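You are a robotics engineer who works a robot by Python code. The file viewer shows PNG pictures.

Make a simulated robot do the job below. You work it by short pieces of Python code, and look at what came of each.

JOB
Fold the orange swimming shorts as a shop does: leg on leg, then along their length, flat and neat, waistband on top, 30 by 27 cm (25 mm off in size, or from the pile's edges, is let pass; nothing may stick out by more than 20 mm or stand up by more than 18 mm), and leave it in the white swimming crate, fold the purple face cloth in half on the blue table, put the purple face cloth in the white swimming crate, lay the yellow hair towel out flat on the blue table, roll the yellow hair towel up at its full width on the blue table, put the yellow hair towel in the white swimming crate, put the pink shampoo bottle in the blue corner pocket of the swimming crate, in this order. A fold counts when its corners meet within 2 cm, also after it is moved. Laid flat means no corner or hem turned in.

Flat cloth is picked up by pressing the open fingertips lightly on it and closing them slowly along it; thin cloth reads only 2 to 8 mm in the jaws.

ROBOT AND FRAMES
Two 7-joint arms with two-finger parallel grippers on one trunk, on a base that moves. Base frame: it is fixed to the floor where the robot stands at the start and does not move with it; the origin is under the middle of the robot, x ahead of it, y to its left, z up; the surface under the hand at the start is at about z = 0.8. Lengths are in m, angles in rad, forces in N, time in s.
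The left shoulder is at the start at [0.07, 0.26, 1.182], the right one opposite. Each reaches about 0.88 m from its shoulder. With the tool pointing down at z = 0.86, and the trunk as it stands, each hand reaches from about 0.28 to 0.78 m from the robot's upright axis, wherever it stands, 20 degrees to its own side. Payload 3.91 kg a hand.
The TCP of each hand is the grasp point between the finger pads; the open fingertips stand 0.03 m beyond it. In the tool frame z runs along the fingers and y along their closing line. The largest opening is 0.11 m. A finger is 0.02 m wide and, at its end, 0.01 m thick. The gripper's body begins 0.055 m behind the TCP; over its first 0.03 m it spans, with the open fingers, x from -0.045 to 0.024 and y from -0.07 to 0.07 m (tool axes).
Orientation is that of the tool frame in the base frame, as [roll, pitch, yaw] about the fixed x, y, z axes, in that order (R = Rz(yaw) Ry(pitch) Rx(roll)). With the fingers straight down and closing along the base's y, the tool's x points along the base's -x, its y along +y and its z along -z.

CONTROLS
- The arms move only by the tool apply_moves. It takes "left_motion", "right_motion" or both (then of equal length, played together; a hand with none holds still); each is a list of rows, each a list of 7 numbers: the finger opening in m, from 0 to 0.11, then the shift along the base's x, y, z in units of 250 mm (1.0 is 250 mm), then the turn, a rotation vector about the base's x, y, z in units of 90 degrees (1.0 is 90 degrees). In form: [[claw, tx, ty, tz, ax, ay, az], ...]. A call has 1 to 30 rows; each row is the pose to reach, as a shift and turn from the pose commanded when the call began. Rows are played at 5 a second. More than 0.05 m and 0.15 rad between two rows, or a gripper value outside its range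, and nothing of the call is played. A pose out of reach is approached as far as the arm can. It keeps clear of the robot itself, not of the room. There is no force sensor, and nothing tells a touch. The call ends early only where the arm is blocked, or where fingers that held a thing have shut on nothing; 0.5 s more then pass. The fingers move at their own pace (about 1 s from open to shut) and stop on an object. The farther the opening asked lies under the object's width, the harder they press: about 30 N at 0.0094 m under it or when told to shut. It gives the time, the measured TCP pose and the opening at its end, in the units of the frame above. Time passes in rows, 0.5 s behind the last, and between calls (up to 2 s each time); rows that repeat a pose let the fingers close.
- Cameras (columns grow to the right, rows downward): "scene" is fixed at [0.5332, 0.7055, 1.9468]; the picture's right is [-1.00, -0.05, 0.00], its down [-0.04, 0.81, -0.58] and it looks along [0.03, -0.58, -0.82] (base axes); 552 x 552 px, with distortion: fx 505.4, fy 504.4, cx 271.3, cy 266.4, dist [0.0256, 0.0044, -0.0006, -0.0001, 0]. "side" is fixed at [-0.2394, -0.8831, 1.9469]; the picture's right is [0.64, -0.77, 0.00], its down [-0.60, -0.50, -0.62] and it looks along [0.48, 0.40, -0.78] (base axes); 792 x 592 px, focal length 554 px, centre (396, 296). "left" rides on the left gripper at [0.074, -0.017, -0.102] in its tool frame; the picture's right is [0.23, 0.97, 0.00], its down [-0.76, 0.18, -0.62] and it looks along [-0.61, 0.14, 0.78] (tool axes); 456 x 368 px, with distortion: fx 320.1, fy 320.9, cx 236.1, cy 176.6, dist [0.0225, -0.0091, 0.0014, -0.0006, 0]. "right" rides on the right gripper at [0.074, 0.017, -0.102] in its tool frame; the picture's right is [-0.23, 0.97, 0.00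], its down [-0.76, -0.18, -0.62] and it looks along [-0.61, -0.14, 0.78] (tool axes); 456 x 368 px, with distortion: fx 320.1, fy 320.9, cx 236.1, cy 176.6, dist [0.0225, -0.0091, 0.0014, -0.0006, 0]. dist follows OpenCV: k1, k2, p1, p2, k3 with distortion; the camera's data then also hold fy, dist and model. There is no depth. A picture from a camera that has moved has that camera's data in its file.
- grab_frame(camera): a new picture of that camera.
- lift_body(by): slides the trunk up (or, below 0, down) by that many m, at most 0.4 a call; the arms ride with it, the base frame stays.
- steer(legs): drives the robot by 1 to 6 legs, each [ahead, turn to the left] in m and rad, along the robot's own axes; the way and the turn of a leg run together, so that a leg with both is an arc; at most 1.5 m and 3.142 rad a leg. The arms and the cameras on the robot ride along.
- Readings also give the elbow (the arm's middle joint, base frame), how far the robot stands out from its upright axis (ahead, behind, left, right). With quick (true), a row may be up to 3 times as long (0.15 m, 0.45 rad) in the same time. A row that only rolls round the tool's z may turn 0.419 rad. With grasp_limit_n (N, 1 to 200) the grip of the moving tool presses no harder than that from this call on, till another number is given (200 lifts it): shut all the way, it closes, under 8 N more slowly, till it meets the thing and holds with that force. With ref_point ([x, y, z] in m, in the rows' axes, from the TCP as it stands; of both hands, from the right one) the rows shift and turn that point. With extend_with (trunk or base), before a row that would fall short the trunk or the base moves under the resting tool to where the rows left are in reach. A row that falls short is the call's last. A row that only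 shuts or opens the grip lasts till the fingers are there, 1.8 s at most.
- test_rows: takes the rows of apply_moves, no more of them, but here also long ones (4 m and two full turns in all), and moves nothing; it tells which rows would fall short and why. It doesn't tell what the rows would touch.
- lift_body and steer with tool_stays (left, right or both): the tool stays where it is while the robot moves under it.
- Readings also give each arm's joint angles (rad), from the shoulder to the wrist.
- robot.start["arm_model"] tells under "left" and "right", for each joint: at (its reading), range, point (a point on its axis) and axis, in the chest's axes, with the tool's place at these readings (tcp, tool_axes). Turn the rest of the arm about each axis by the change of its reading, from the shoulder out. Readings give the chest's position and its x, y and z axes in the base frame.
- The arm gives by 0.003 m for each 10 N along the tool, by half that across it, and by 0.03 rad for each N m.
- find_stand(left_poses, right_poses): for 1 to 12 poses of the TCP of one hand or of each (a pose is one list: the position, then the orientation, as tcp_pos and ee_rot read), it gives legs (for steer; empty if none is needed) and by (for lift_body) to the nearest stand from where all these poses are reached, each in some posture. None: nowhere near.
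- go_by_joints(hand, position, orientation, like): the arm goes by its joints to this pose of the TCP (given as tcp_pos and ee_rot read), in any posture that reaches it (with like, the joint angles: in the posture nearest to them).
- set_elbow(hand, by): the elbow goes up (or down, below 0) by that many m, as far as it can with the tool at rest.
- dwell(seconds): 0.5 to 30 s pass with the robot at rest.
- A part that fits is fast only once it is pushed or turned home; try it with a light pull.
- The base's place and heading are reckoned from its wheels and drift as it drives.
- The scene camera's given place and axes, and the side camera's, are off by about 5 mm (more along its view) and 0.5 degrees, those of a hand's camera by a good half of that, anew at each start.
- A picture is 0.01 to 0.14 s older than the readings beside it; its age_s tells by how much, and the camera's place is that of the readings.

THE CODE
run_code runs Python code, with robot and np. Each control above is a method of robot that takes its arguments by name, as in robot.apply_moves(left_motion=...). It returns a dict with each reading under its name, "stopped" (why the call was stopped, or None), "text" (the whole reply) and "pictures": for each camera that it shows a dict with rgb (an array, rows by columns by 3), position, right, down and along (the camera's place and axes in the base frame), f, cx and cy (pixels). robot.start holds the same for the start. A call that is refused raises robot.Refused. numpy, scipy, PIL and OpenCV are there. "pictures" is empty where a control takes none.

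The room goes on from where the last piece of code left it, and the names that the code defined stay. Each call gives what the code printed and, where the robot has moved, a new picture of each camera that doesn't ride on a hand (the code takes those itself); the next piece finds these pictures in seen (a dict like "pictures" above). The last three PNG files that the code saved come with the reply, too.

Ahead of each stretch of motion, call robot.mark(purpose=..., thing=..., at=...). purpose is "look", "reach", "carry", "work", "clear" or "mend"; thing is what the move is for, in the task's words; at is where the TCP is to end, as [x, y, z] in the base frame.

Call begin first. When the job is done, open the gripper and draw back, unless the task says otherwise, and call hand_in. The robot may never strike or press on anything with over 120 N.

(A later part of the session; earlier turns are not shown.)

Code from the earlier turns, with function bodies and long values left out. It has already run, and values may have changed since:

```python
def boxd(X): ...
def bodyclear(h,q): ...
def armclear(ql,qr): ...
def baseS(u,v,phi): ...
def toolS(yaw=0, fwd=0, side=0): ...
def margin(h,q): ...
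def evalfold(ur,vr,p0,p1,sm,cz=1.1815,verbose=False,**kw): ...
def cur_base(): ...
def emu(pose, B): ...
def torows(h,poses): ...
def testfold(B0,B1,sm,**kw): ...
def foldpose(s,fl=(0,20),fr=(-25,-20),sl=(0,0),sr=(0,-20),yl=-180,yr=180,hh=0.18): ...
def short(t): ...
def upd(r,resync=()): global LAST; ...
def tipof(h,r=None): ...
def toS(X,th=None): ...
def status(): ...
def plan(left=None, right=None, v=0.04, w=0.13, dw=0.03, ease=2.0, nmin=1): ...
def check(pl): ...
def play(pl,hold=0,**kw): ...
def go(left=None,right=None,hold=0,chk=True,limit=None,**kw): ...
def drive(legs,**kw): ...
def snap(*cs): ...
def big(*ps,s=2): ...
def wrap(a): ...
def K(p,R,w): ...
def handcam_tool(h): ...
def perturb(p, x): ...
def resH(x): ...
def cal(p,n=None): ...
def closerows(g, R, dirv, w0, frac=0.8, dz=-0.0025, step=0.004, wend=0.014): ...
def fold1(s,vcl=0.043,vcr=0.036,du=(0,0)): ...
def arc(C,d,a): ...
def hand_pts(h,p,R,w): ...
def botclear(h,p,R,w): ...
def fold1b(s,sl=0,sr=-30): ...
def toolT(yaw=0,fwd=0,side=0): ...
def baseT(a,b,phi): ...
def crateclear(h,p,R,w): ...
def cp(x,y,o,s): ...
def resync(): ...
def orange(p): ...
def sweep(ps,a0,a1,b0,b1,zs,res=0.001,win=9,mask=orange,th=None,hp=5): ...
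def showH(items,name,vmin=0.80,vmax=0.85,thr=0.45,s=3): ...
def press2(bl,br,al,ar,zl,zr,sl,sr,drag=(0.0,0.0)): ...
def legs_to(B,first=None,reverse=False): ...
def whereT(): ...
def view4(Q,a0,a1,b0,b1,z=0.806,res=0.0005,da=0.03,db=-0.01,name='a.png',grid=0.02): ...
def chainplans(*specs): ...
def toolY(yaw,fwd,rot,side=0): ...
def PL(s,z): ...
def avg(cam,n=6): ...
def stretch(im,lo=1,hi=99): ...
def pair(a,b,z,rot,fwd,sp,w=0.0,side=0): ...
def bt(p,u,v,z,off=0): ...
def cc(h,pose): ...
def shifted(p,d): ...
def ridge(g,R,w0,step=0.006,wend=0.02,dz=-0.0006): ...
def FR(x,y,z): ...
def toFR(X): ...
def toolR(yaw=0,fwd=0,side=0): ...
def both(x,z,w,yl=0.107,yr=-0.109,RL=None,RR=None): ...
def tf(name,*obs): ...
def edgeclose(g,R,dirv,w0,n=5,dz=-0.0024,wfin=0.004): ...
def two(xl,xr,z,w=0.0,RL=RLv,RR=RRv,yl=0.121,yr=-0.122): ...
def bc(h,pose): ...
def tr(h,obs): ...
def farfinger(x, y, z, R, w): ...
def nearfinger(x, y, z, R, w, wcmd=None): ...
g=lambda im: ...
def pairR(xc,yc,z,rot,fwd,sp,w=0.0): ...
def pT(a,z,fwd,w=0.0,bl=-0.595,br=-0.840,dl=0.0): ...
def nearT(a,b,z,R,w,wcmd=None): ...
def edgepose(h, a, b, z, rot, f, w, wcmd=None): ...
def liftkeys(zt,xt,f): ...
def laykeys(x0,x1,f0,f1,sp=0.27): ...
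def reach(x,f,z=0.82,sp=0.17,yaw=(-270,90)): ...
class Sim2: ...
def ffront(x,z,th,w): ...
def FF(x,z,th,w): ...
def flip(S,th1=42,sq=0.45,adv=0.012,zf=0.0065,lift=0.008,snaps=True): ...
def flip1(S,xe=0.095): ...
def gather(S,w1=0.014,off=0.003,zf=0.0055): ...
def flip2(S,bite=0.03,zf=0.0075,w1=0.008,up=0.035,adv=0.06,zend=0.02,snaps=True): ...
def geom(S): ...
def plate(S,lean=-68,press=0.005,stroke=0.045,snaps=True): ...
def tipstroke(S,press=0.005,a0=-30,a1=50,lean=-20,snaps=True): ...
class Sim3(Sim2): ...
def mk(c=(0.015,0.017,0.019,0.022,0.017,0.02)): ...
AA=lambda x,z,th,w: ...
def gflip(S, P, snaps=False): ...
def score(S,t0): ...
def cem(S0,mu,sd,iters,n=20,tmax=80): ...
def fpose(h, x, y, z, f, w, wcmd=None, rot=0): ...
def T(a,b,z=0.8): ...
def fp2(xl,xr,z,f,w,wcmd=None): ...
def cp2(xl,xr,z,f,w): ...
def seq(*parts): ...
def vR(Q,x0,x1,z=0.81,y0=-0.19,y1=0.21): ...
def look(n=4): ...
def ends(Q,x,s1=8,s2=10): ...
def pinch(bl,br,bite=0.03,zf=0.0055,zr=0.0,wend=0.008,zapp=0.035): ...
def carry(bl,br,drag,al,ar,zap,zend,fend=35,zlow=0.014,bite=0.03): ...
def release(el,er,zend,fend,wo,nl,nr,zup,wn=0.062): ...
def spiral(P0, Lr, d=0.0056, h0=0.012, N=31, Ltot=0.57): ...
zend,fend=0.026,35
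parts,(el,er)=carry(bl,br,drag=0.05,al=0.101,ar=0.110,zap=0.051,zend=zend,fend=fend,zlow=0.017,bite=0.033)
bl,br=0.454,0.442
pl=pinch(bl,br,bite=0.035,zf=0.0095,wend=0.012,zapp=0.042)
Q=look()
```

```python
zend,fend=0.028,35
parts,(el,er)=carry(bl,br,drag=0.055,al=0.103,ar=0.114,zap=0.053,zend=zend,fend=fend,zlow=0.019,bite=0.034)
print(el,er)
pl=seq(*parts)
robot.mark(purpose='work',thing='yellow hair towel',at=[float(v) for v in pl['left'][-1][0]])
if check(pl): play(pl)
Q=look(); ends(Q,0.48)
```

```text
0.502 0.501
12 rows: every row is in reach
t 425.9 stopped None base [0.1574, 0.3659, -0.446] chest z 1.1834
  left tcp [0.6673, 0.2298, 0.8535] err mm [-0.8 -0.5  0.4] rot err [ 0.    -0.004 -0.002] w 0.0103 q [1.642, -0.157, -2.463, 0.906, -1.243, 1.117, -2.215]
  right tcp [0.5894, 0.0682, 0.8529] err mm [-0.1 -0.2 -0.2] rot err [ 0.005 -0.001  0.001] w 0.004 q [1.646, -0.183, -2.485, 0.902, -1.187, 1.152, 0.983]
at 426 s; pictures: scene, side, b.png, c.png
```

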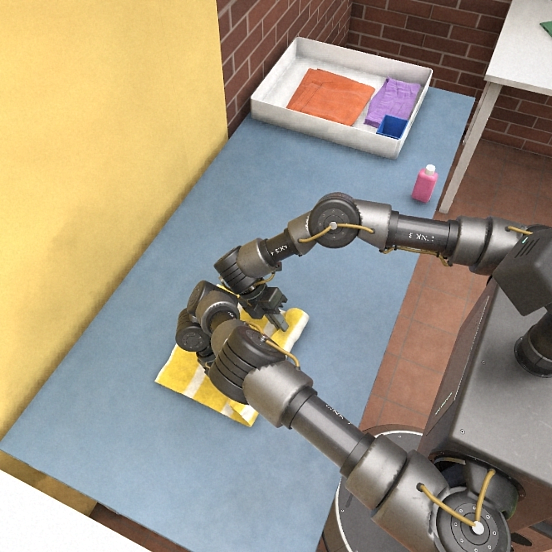

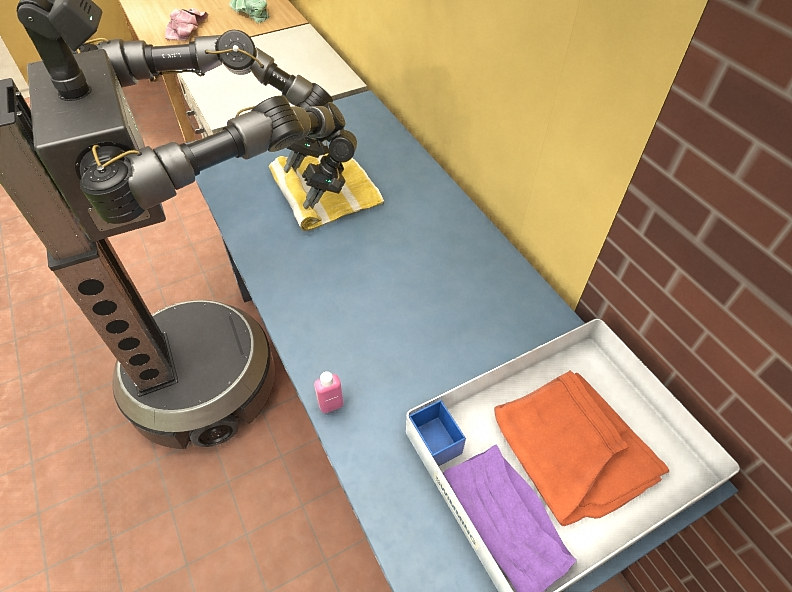

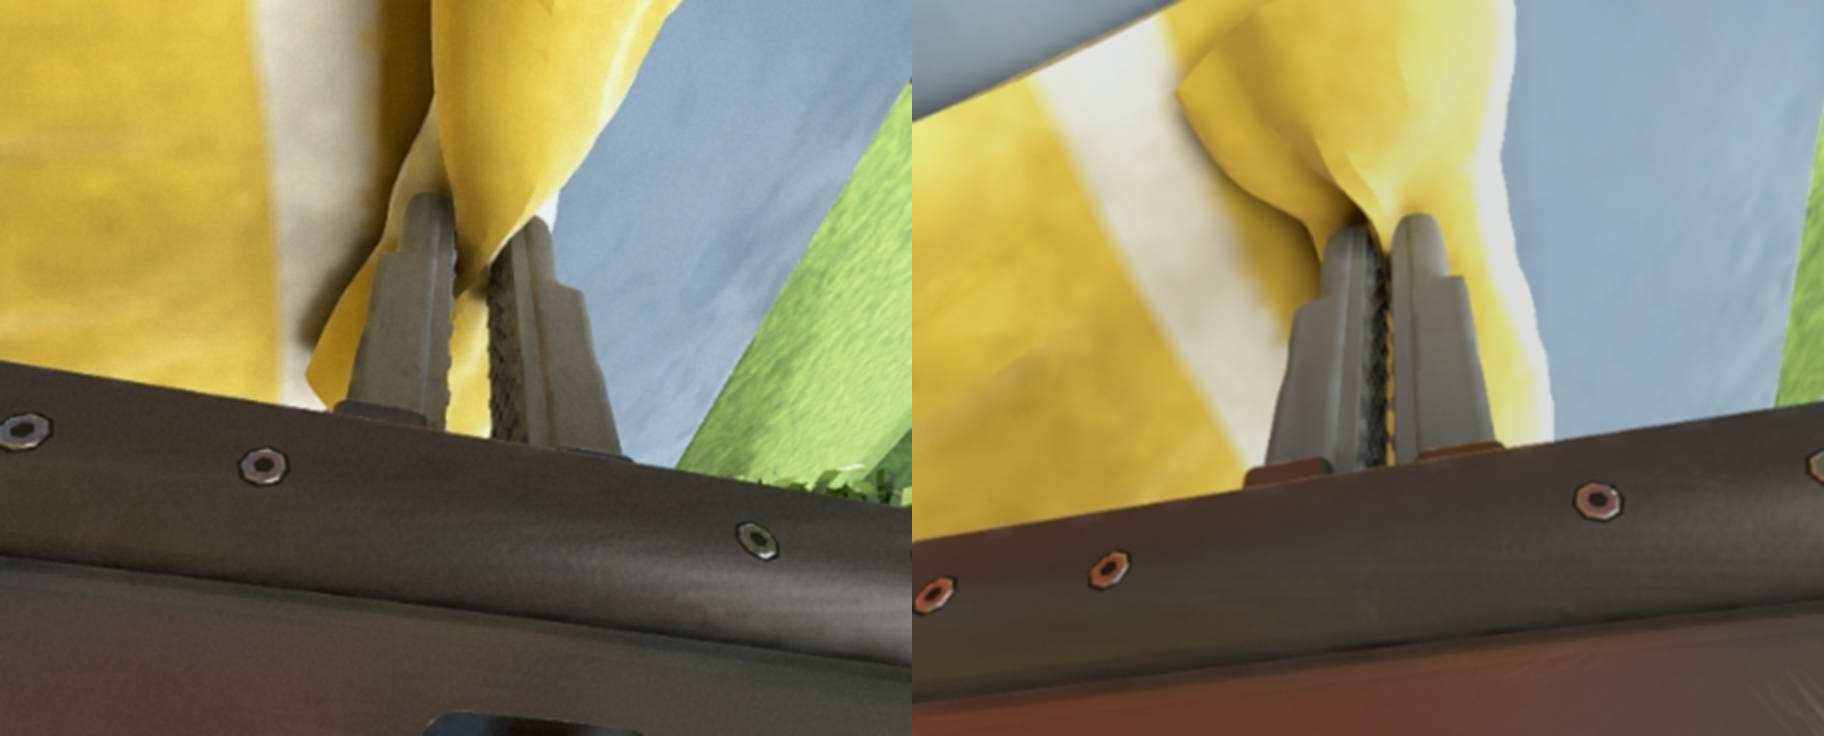

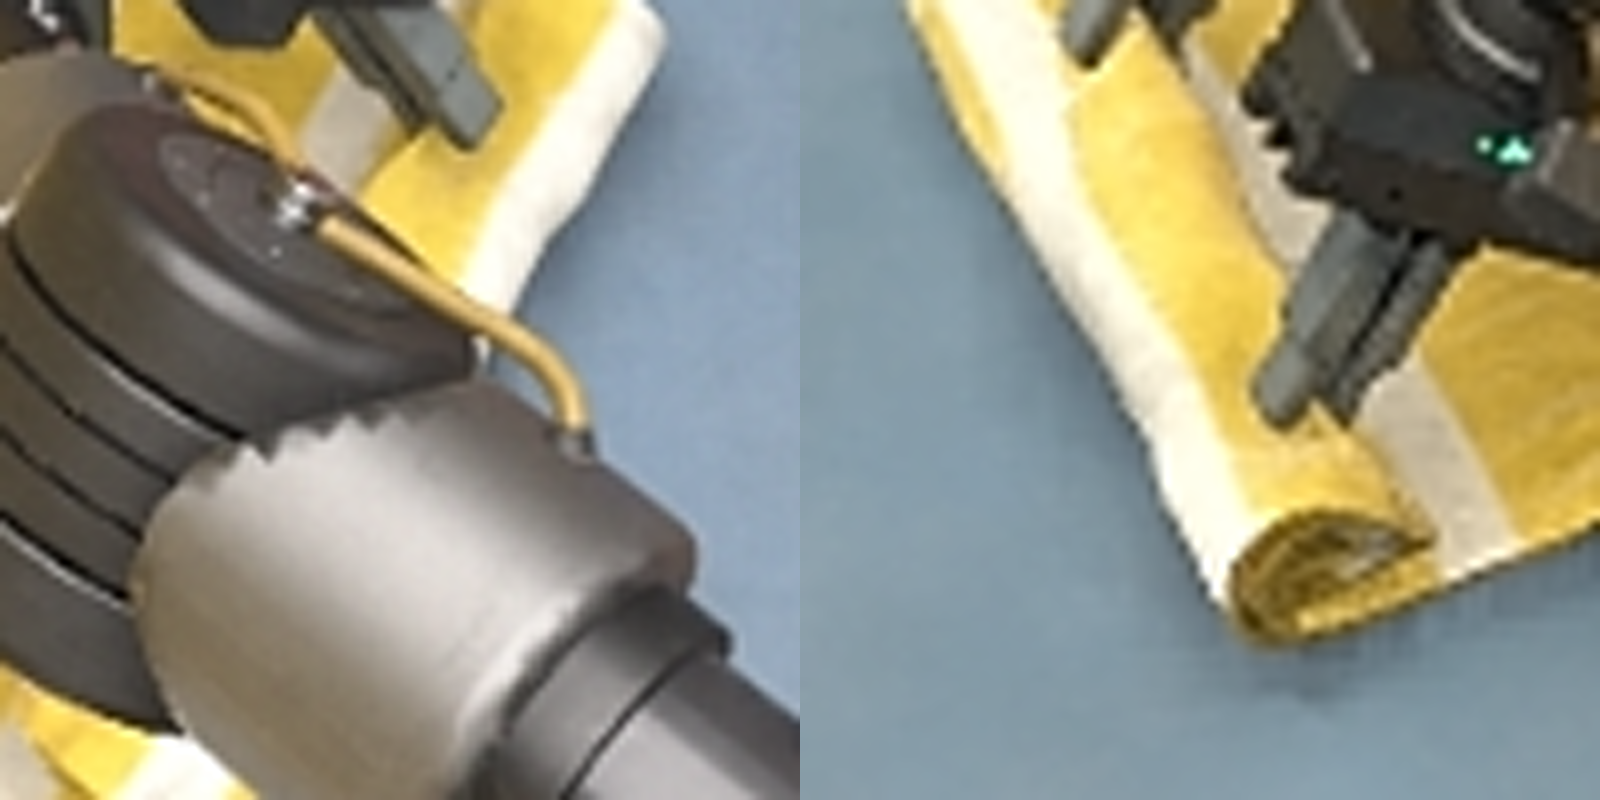

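```python
pl=seq(*release(el,er,zend,fend,wo=0.032,nl=0.488,nr=0.492,zup=0.074,wn=0.066))
robot.mark(purpose='work',thing='yellow hair towel',at=[float(v) for v in pl['left'][-1][0]])
if check(pl): play(pl)
Q=look(); vR(Q,0.38,0.78,z=0.818); ends(Q,0.48)
```

```text
11 rows: every row is in reach
t 428.8 stopped None base [0.1574, 0.3659, -0.446] chest z 1.1833
  left tcp [0.604, 0.2596, 0.8976] err mm [-1.2 -0.8  0.6] rot err [0.004 0.    0.001] w 0.0643 q [1.798, 0.187, -1.977, 2.112, -1.213, -0.187, -1.255]
  right tcp [0.5299, 0.0957, 0.8969] err mm [-1.3 -0.6 -0.1] rot err [ 0.    -0.004 -0.004] w 0.0666 q [1.815, 0.148, -2.002, 2.08, -1.176, -0.176, 1.897]
at 429 s; pictures: scene, side, b.png, a.png, c.png
```

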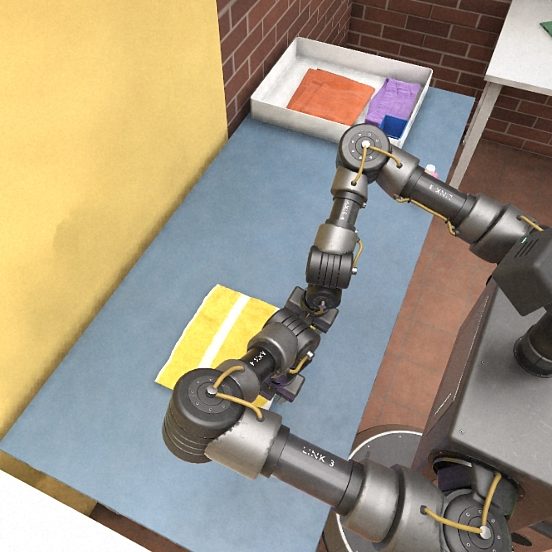

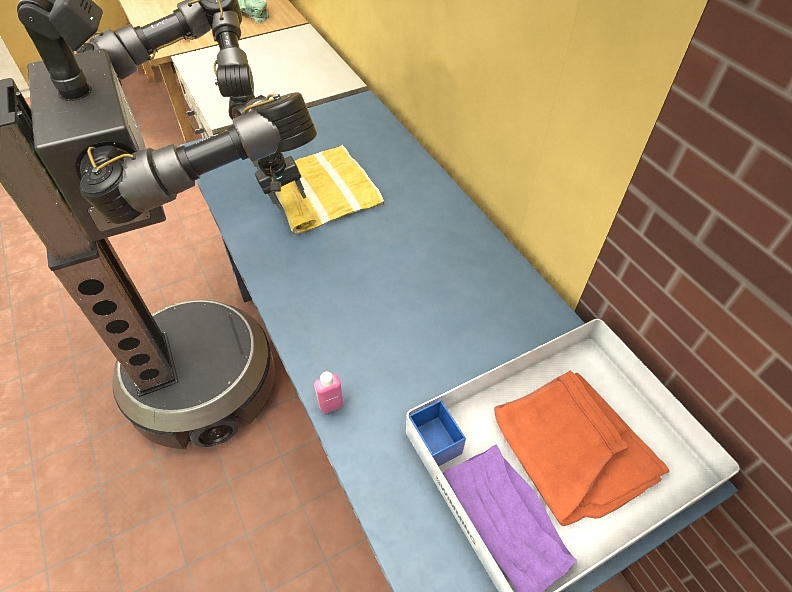

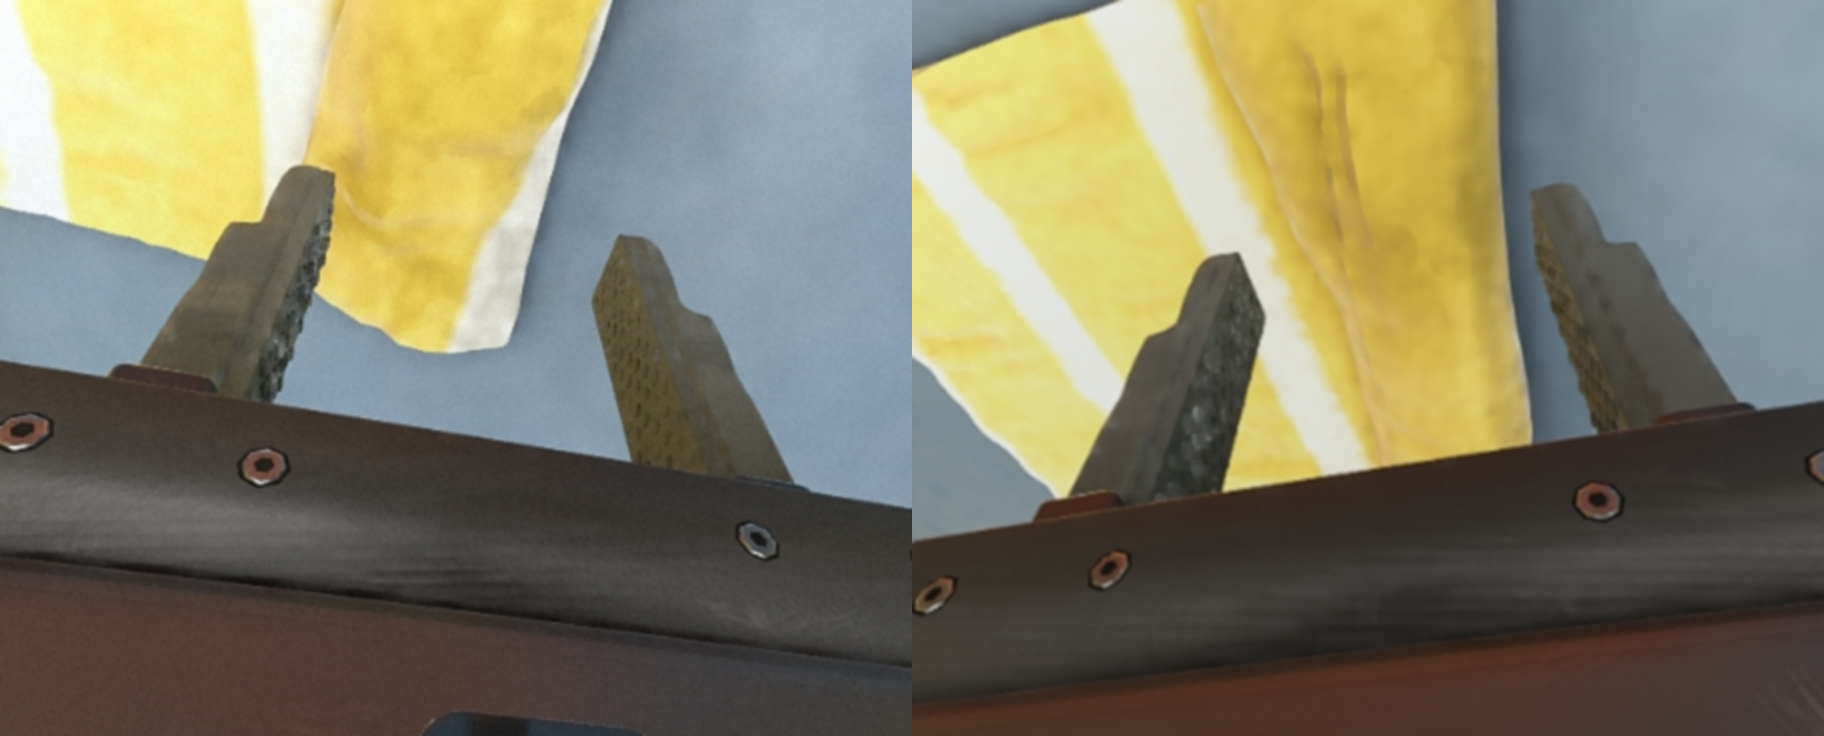

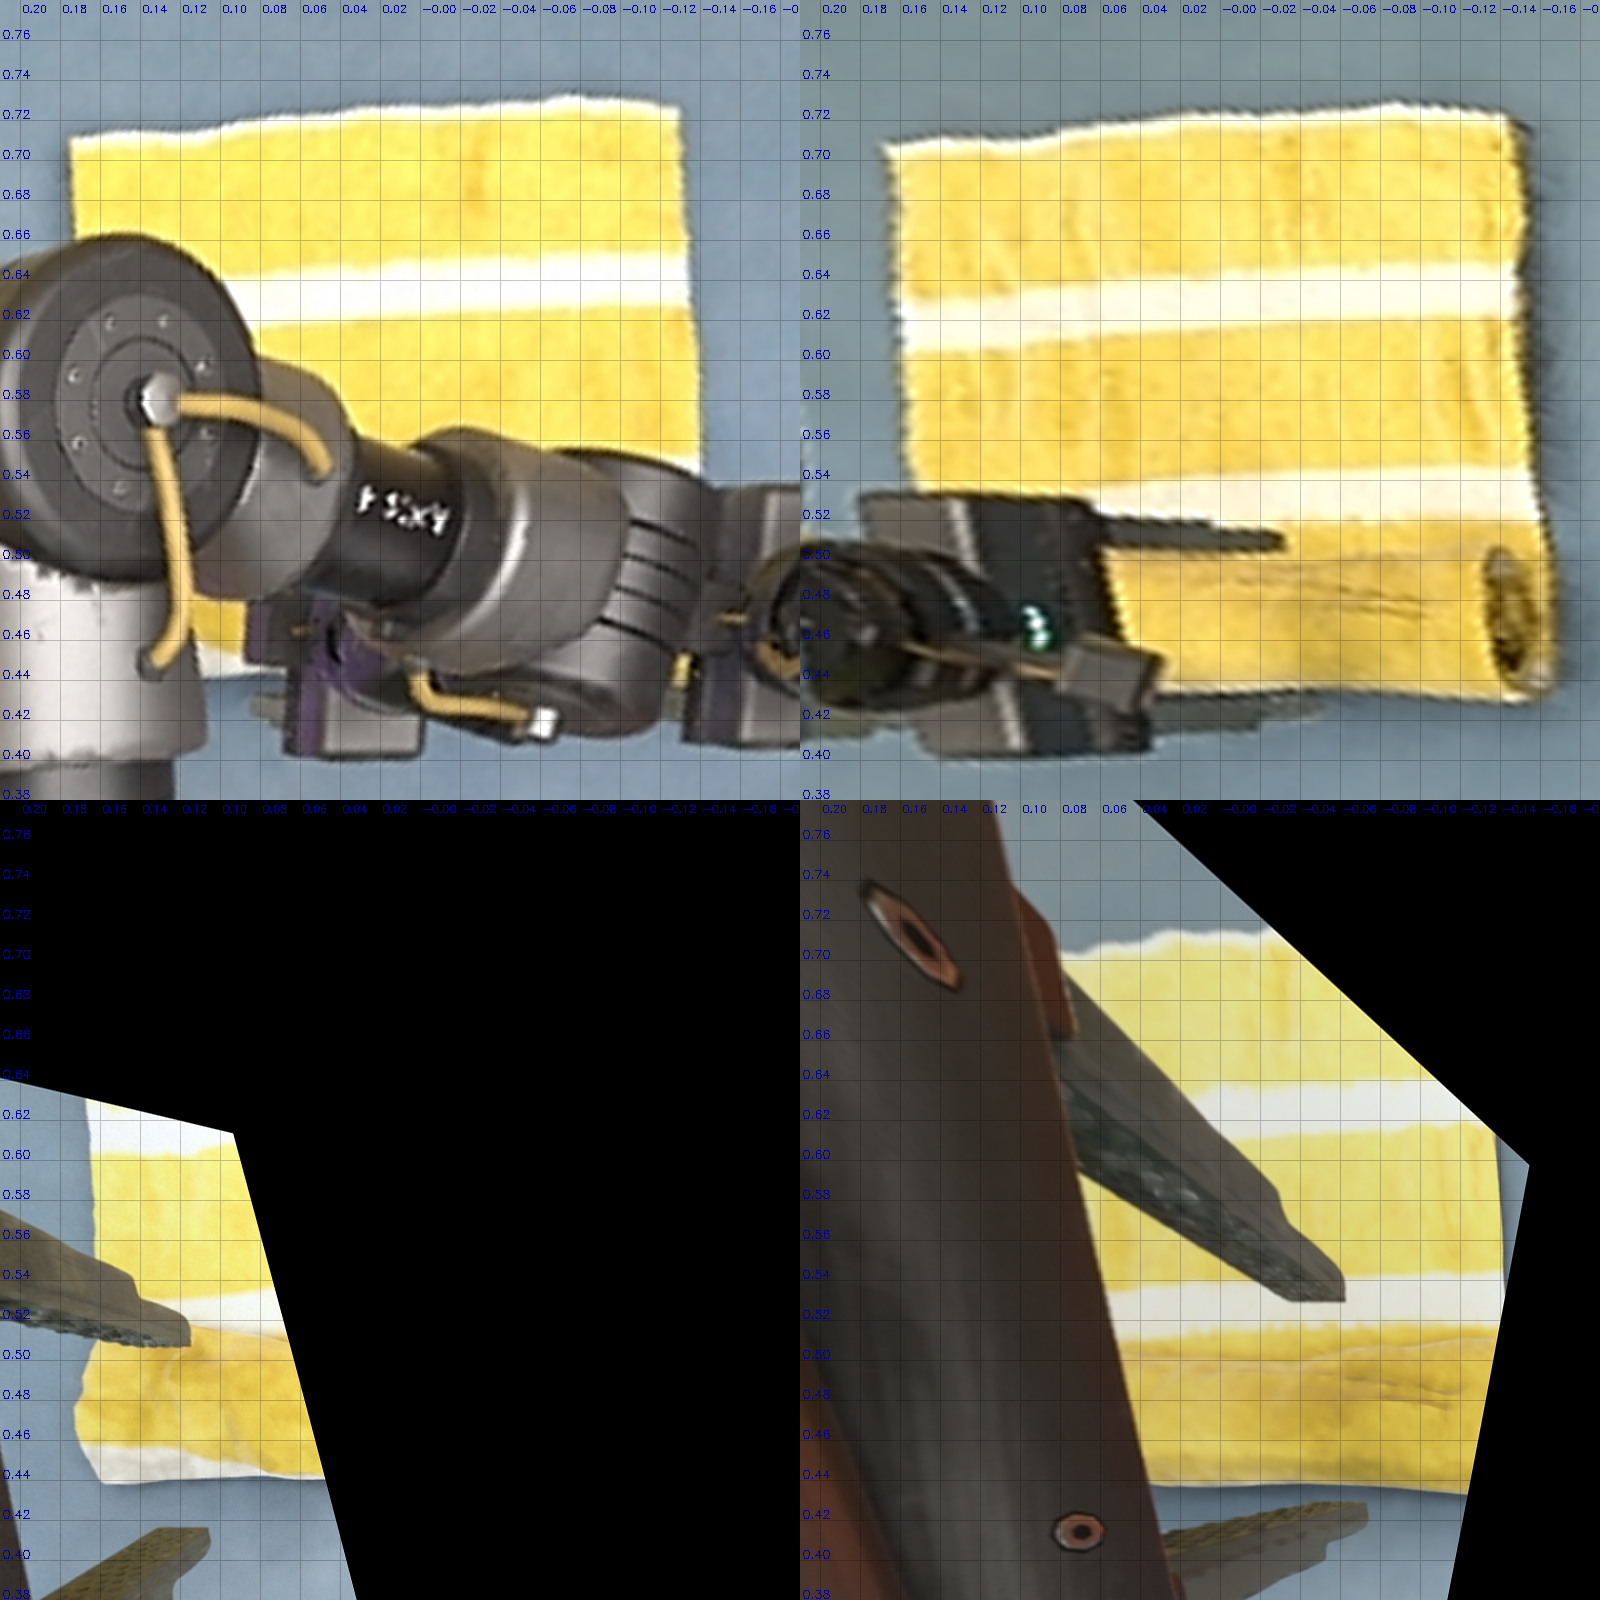

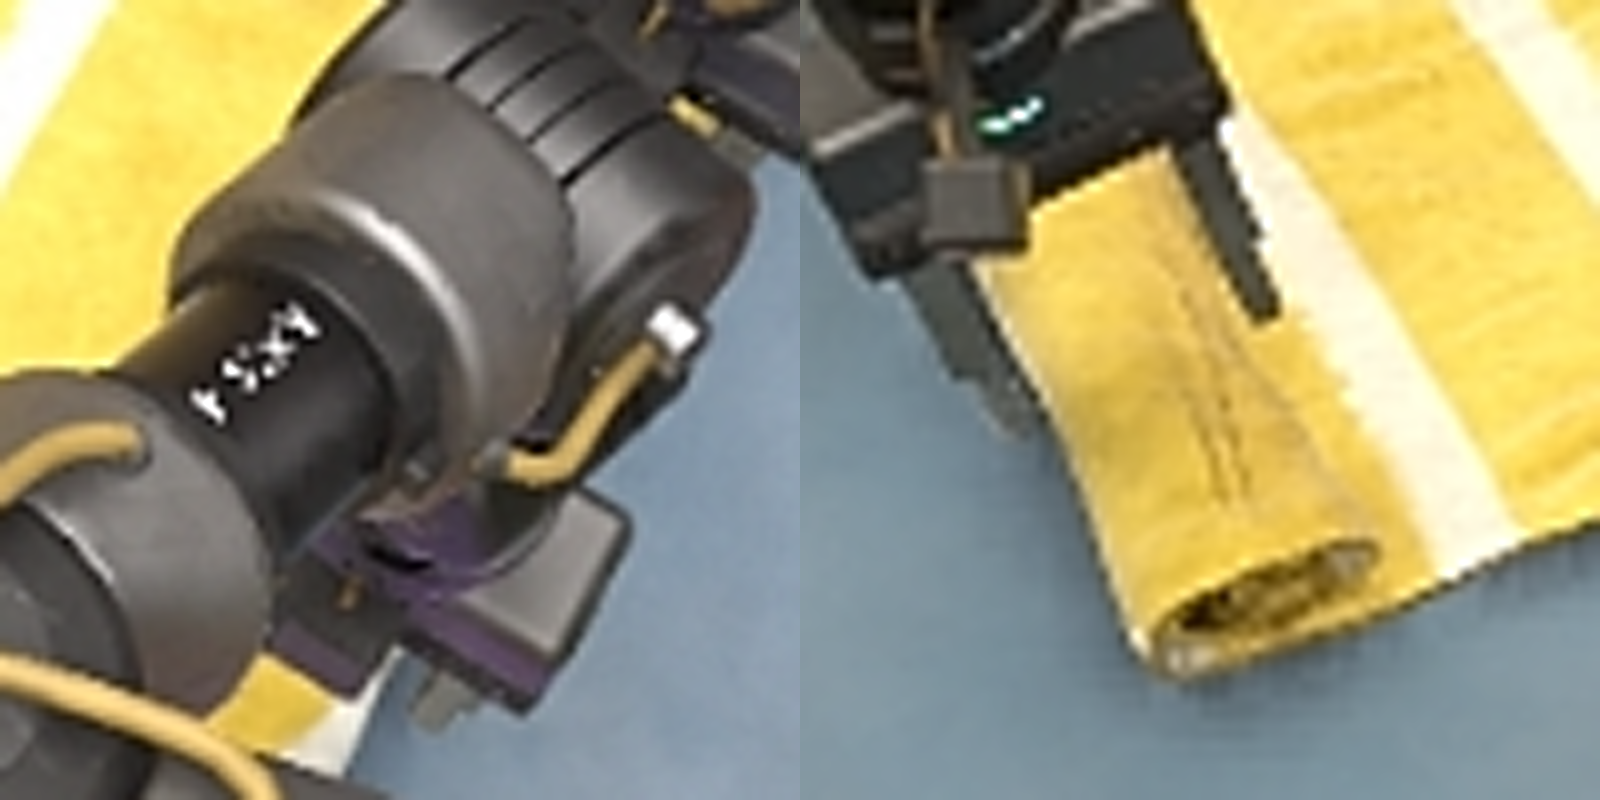

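```python
bl,br=0.441,0.436
pl=pinch(bl,br,bite=0.044,zf=0.0112,wend=0.016,zapp=0.045)
robot.mark(purpose='work',thing='yellow hair towel',at=[float(v) for v in pl['left'][-1][0]])
if check(pl): play(pl)
Q=look(); ends(Q,0.47)
```

```text
13 rows: every row is in reach
t 432.2 stopped None base [0.1574, 0.3659, -0.446] chest z 1.1811
  left tcp [0.6184, 0.2528, 0.8413] err mm [-2.  -0.4  2.8] rot err [-0.003  0.002 -0.002] w 0.0122 q [1.672, 0.138, -2.079, 2.077, -1.211, -0.506, -1.227]
  right tcp [0.5363, 0.0936, 0.8409] err mm [-1.9  0.7  2.4] rot err [ 0.007 -0.005  0.001] w 0.015 q [1.698, 0.079, -2.115, 2.073, -1.176, -0.494, 1.969]
at 432 s; pictures: scene, side, b.png, c.png
```

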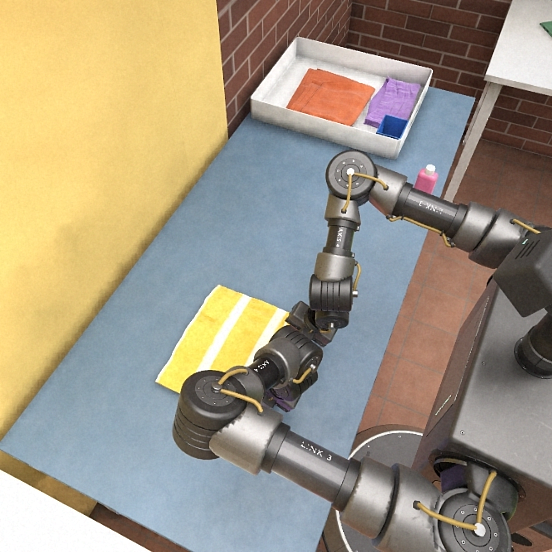

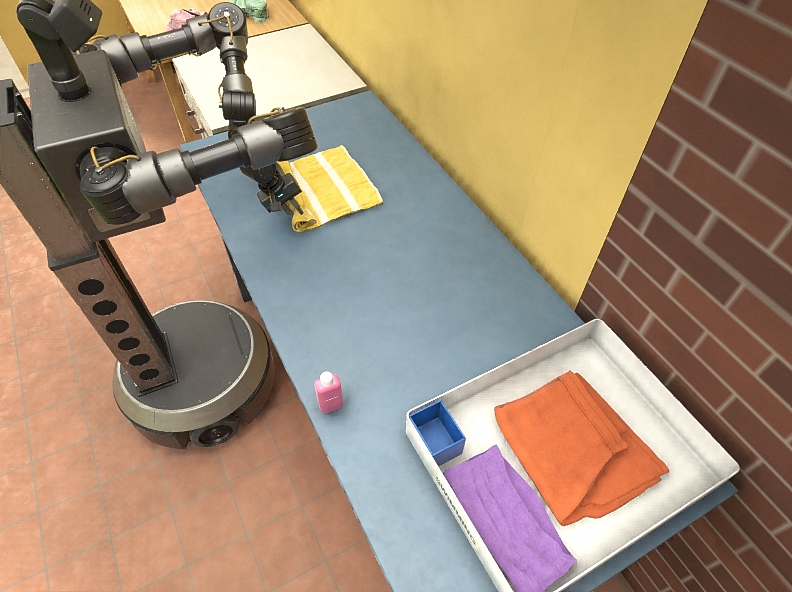

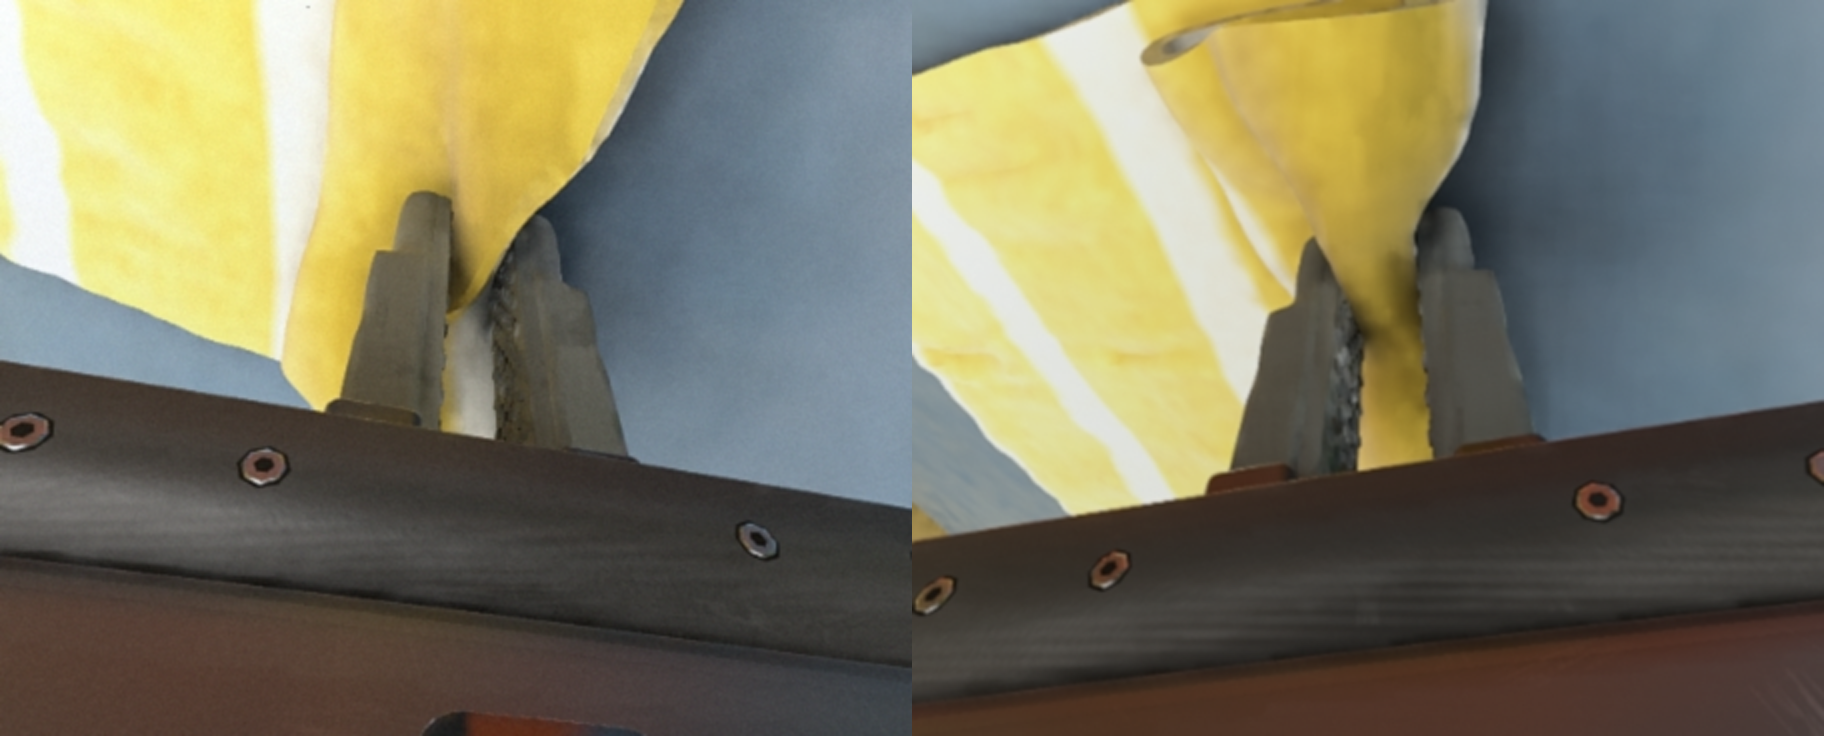

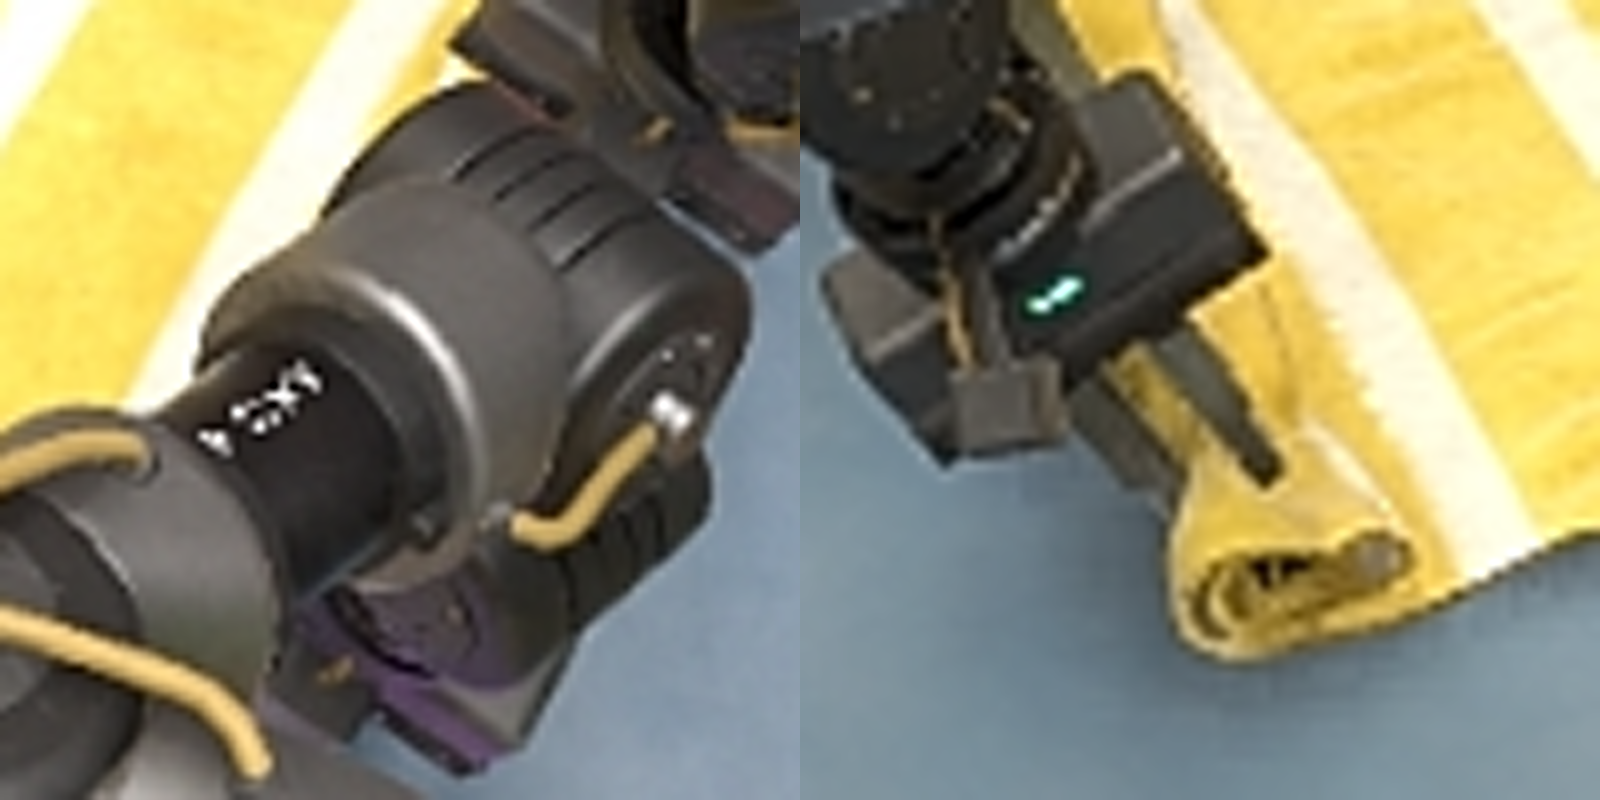

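```python
def carry2(bl,br,dl,dr,al,ar,zap,zend,fend=35,zlow=0.02,p=0.036,f0=-10):
    b1,b2=bl-dl,br-dr
    parts=[([cp2(b1+p,b2+p,zlow,f0,0)],dict(v=0.02,ease=1.2))] if max(dl,dr)>0.005 else []
    ks=[cp2(b1+p+(al-p)*k,b2+p+(ar-p)*k,z,f,0) for k,z,f in [(0.2,zap*0.82,3),(0.55,zap,fend*0.55),(0.85,(zap+zend)/2+0.003,fend*0.85),(1,zend,fend)]]
    return parts+[(ks,dict(v=0.02,w=0.12,ease=1.2))],(b1+al,b2+ar)
zend,fend=0.027,36
parts,(el,er)=carry2(bl,br,0.062,0.074,al=0.116,ar=0.138,zap=0.050,zend=zend,fend=fend,zlow=0.02,p=0.037,f0=-8)
print(el,er)
pl=seq(*parts)
robot.mark(purpose='work',thing='yellow hair towel',at=[float(v) for v in pl['left'][-1][0]])
if check(pl): play(pl)
Q=look(); ends(Q,0.48)
```

```text
0.495 0.5
14 rows: every row is in reach
t 435.4 stopped None base [0.1574, 0.3659, -0.446] chest z 1.1831
  left tcp [0.6609, 0.2323, 0.8524] err mm [-1.3 -0.9  0.6] rot err [ 0.001 -0.002 -0.001] w 0.0102 q [1.648, -0.147, -2.459, 0.944, -1.216, 1.119, -2.18]
  right tcp [0.5877, 0.0686, 0.8517] err mm [-1.3 -0.  -0.1] rot err [-0.004  0.     0.001] w 0.0133 q [1.63, -0.202, -2.508, 0.864, -1.227, 1.182, 0.937]
at 436 s; pictures: scene, side, b.png, c.png
```

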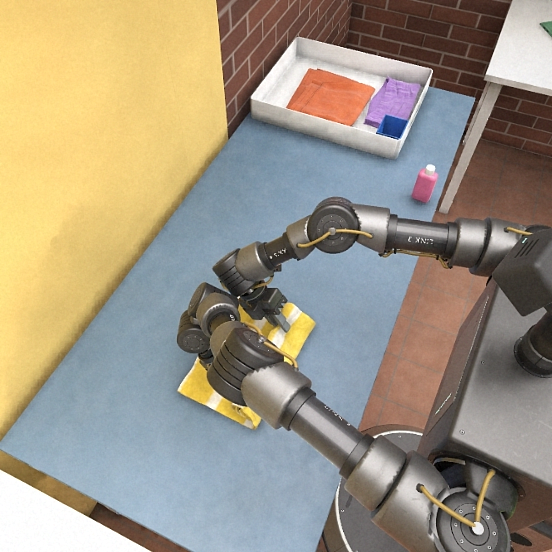

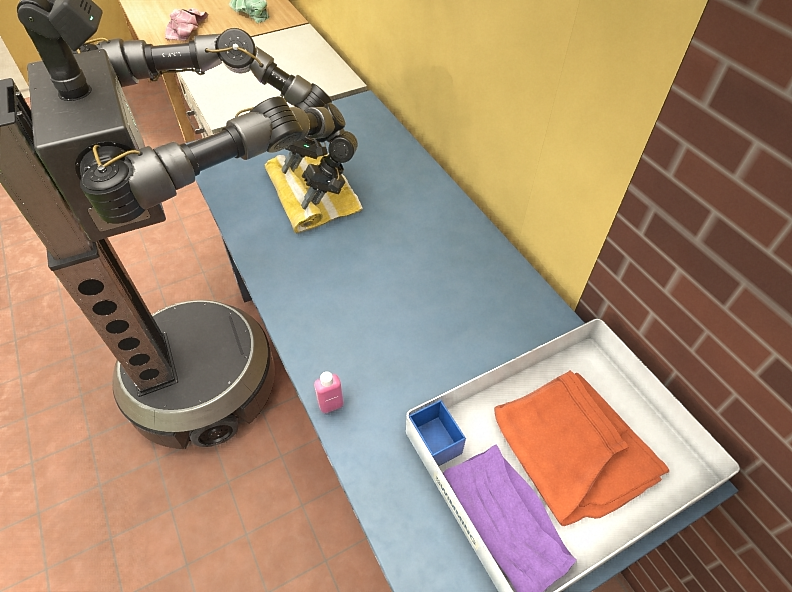

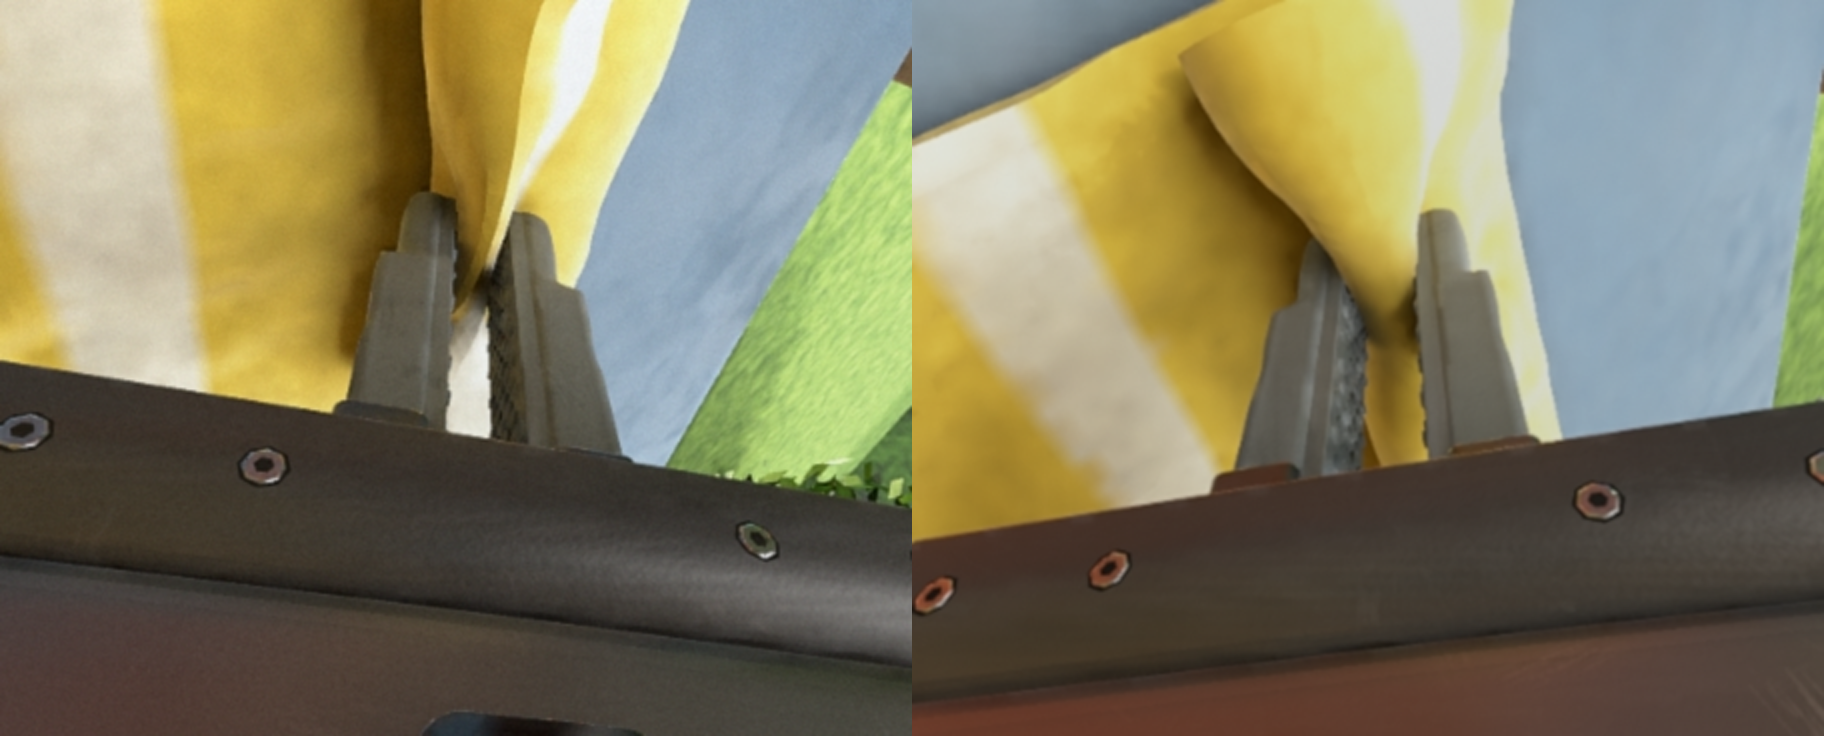

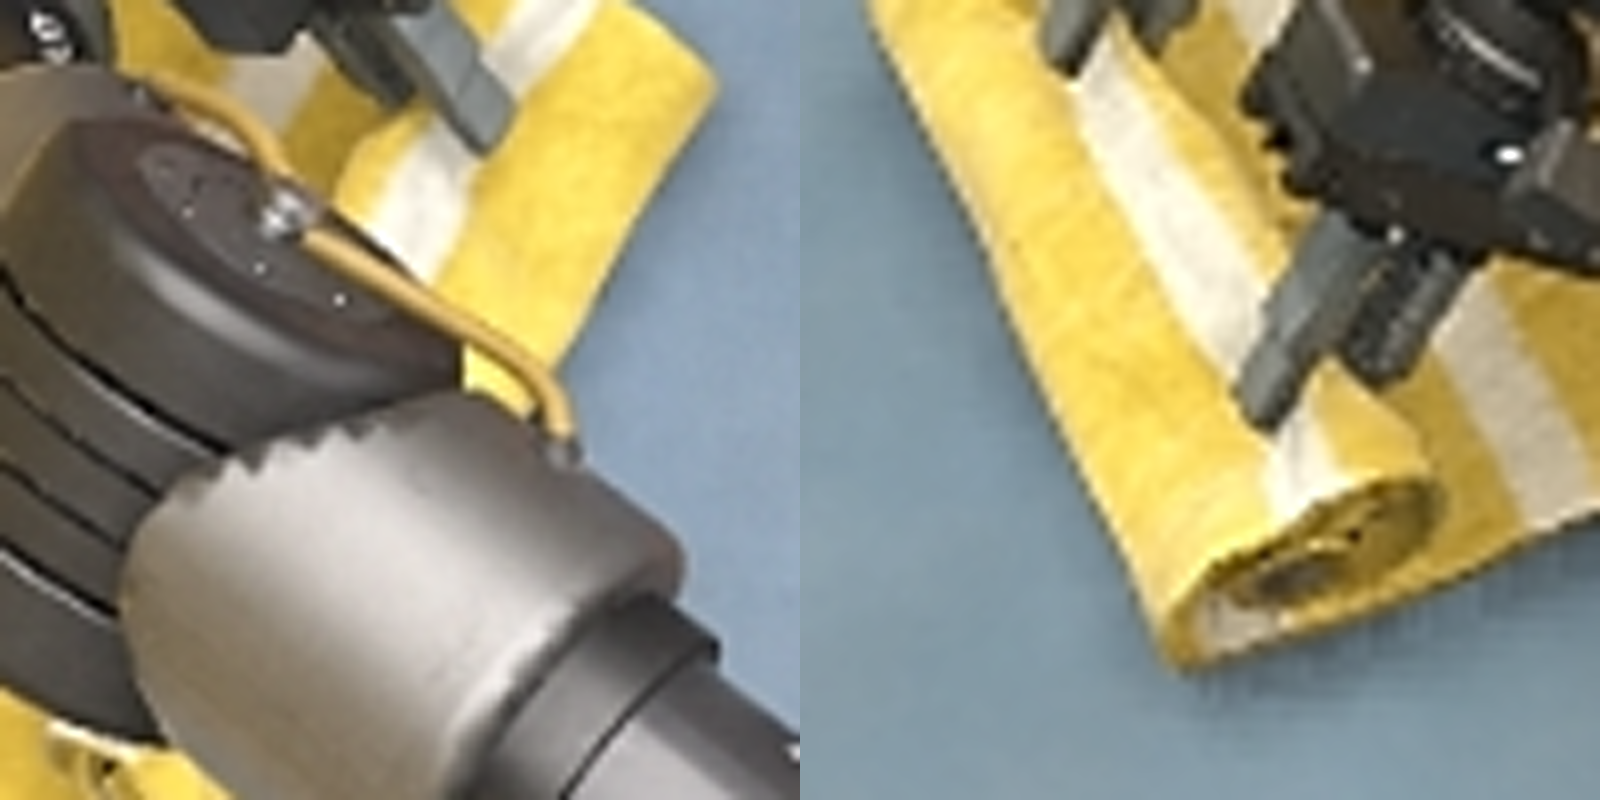

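```python
vR(Q,0.38,0.72,z=0.818)
```

```text
at 436 s; pictures: a.png
```

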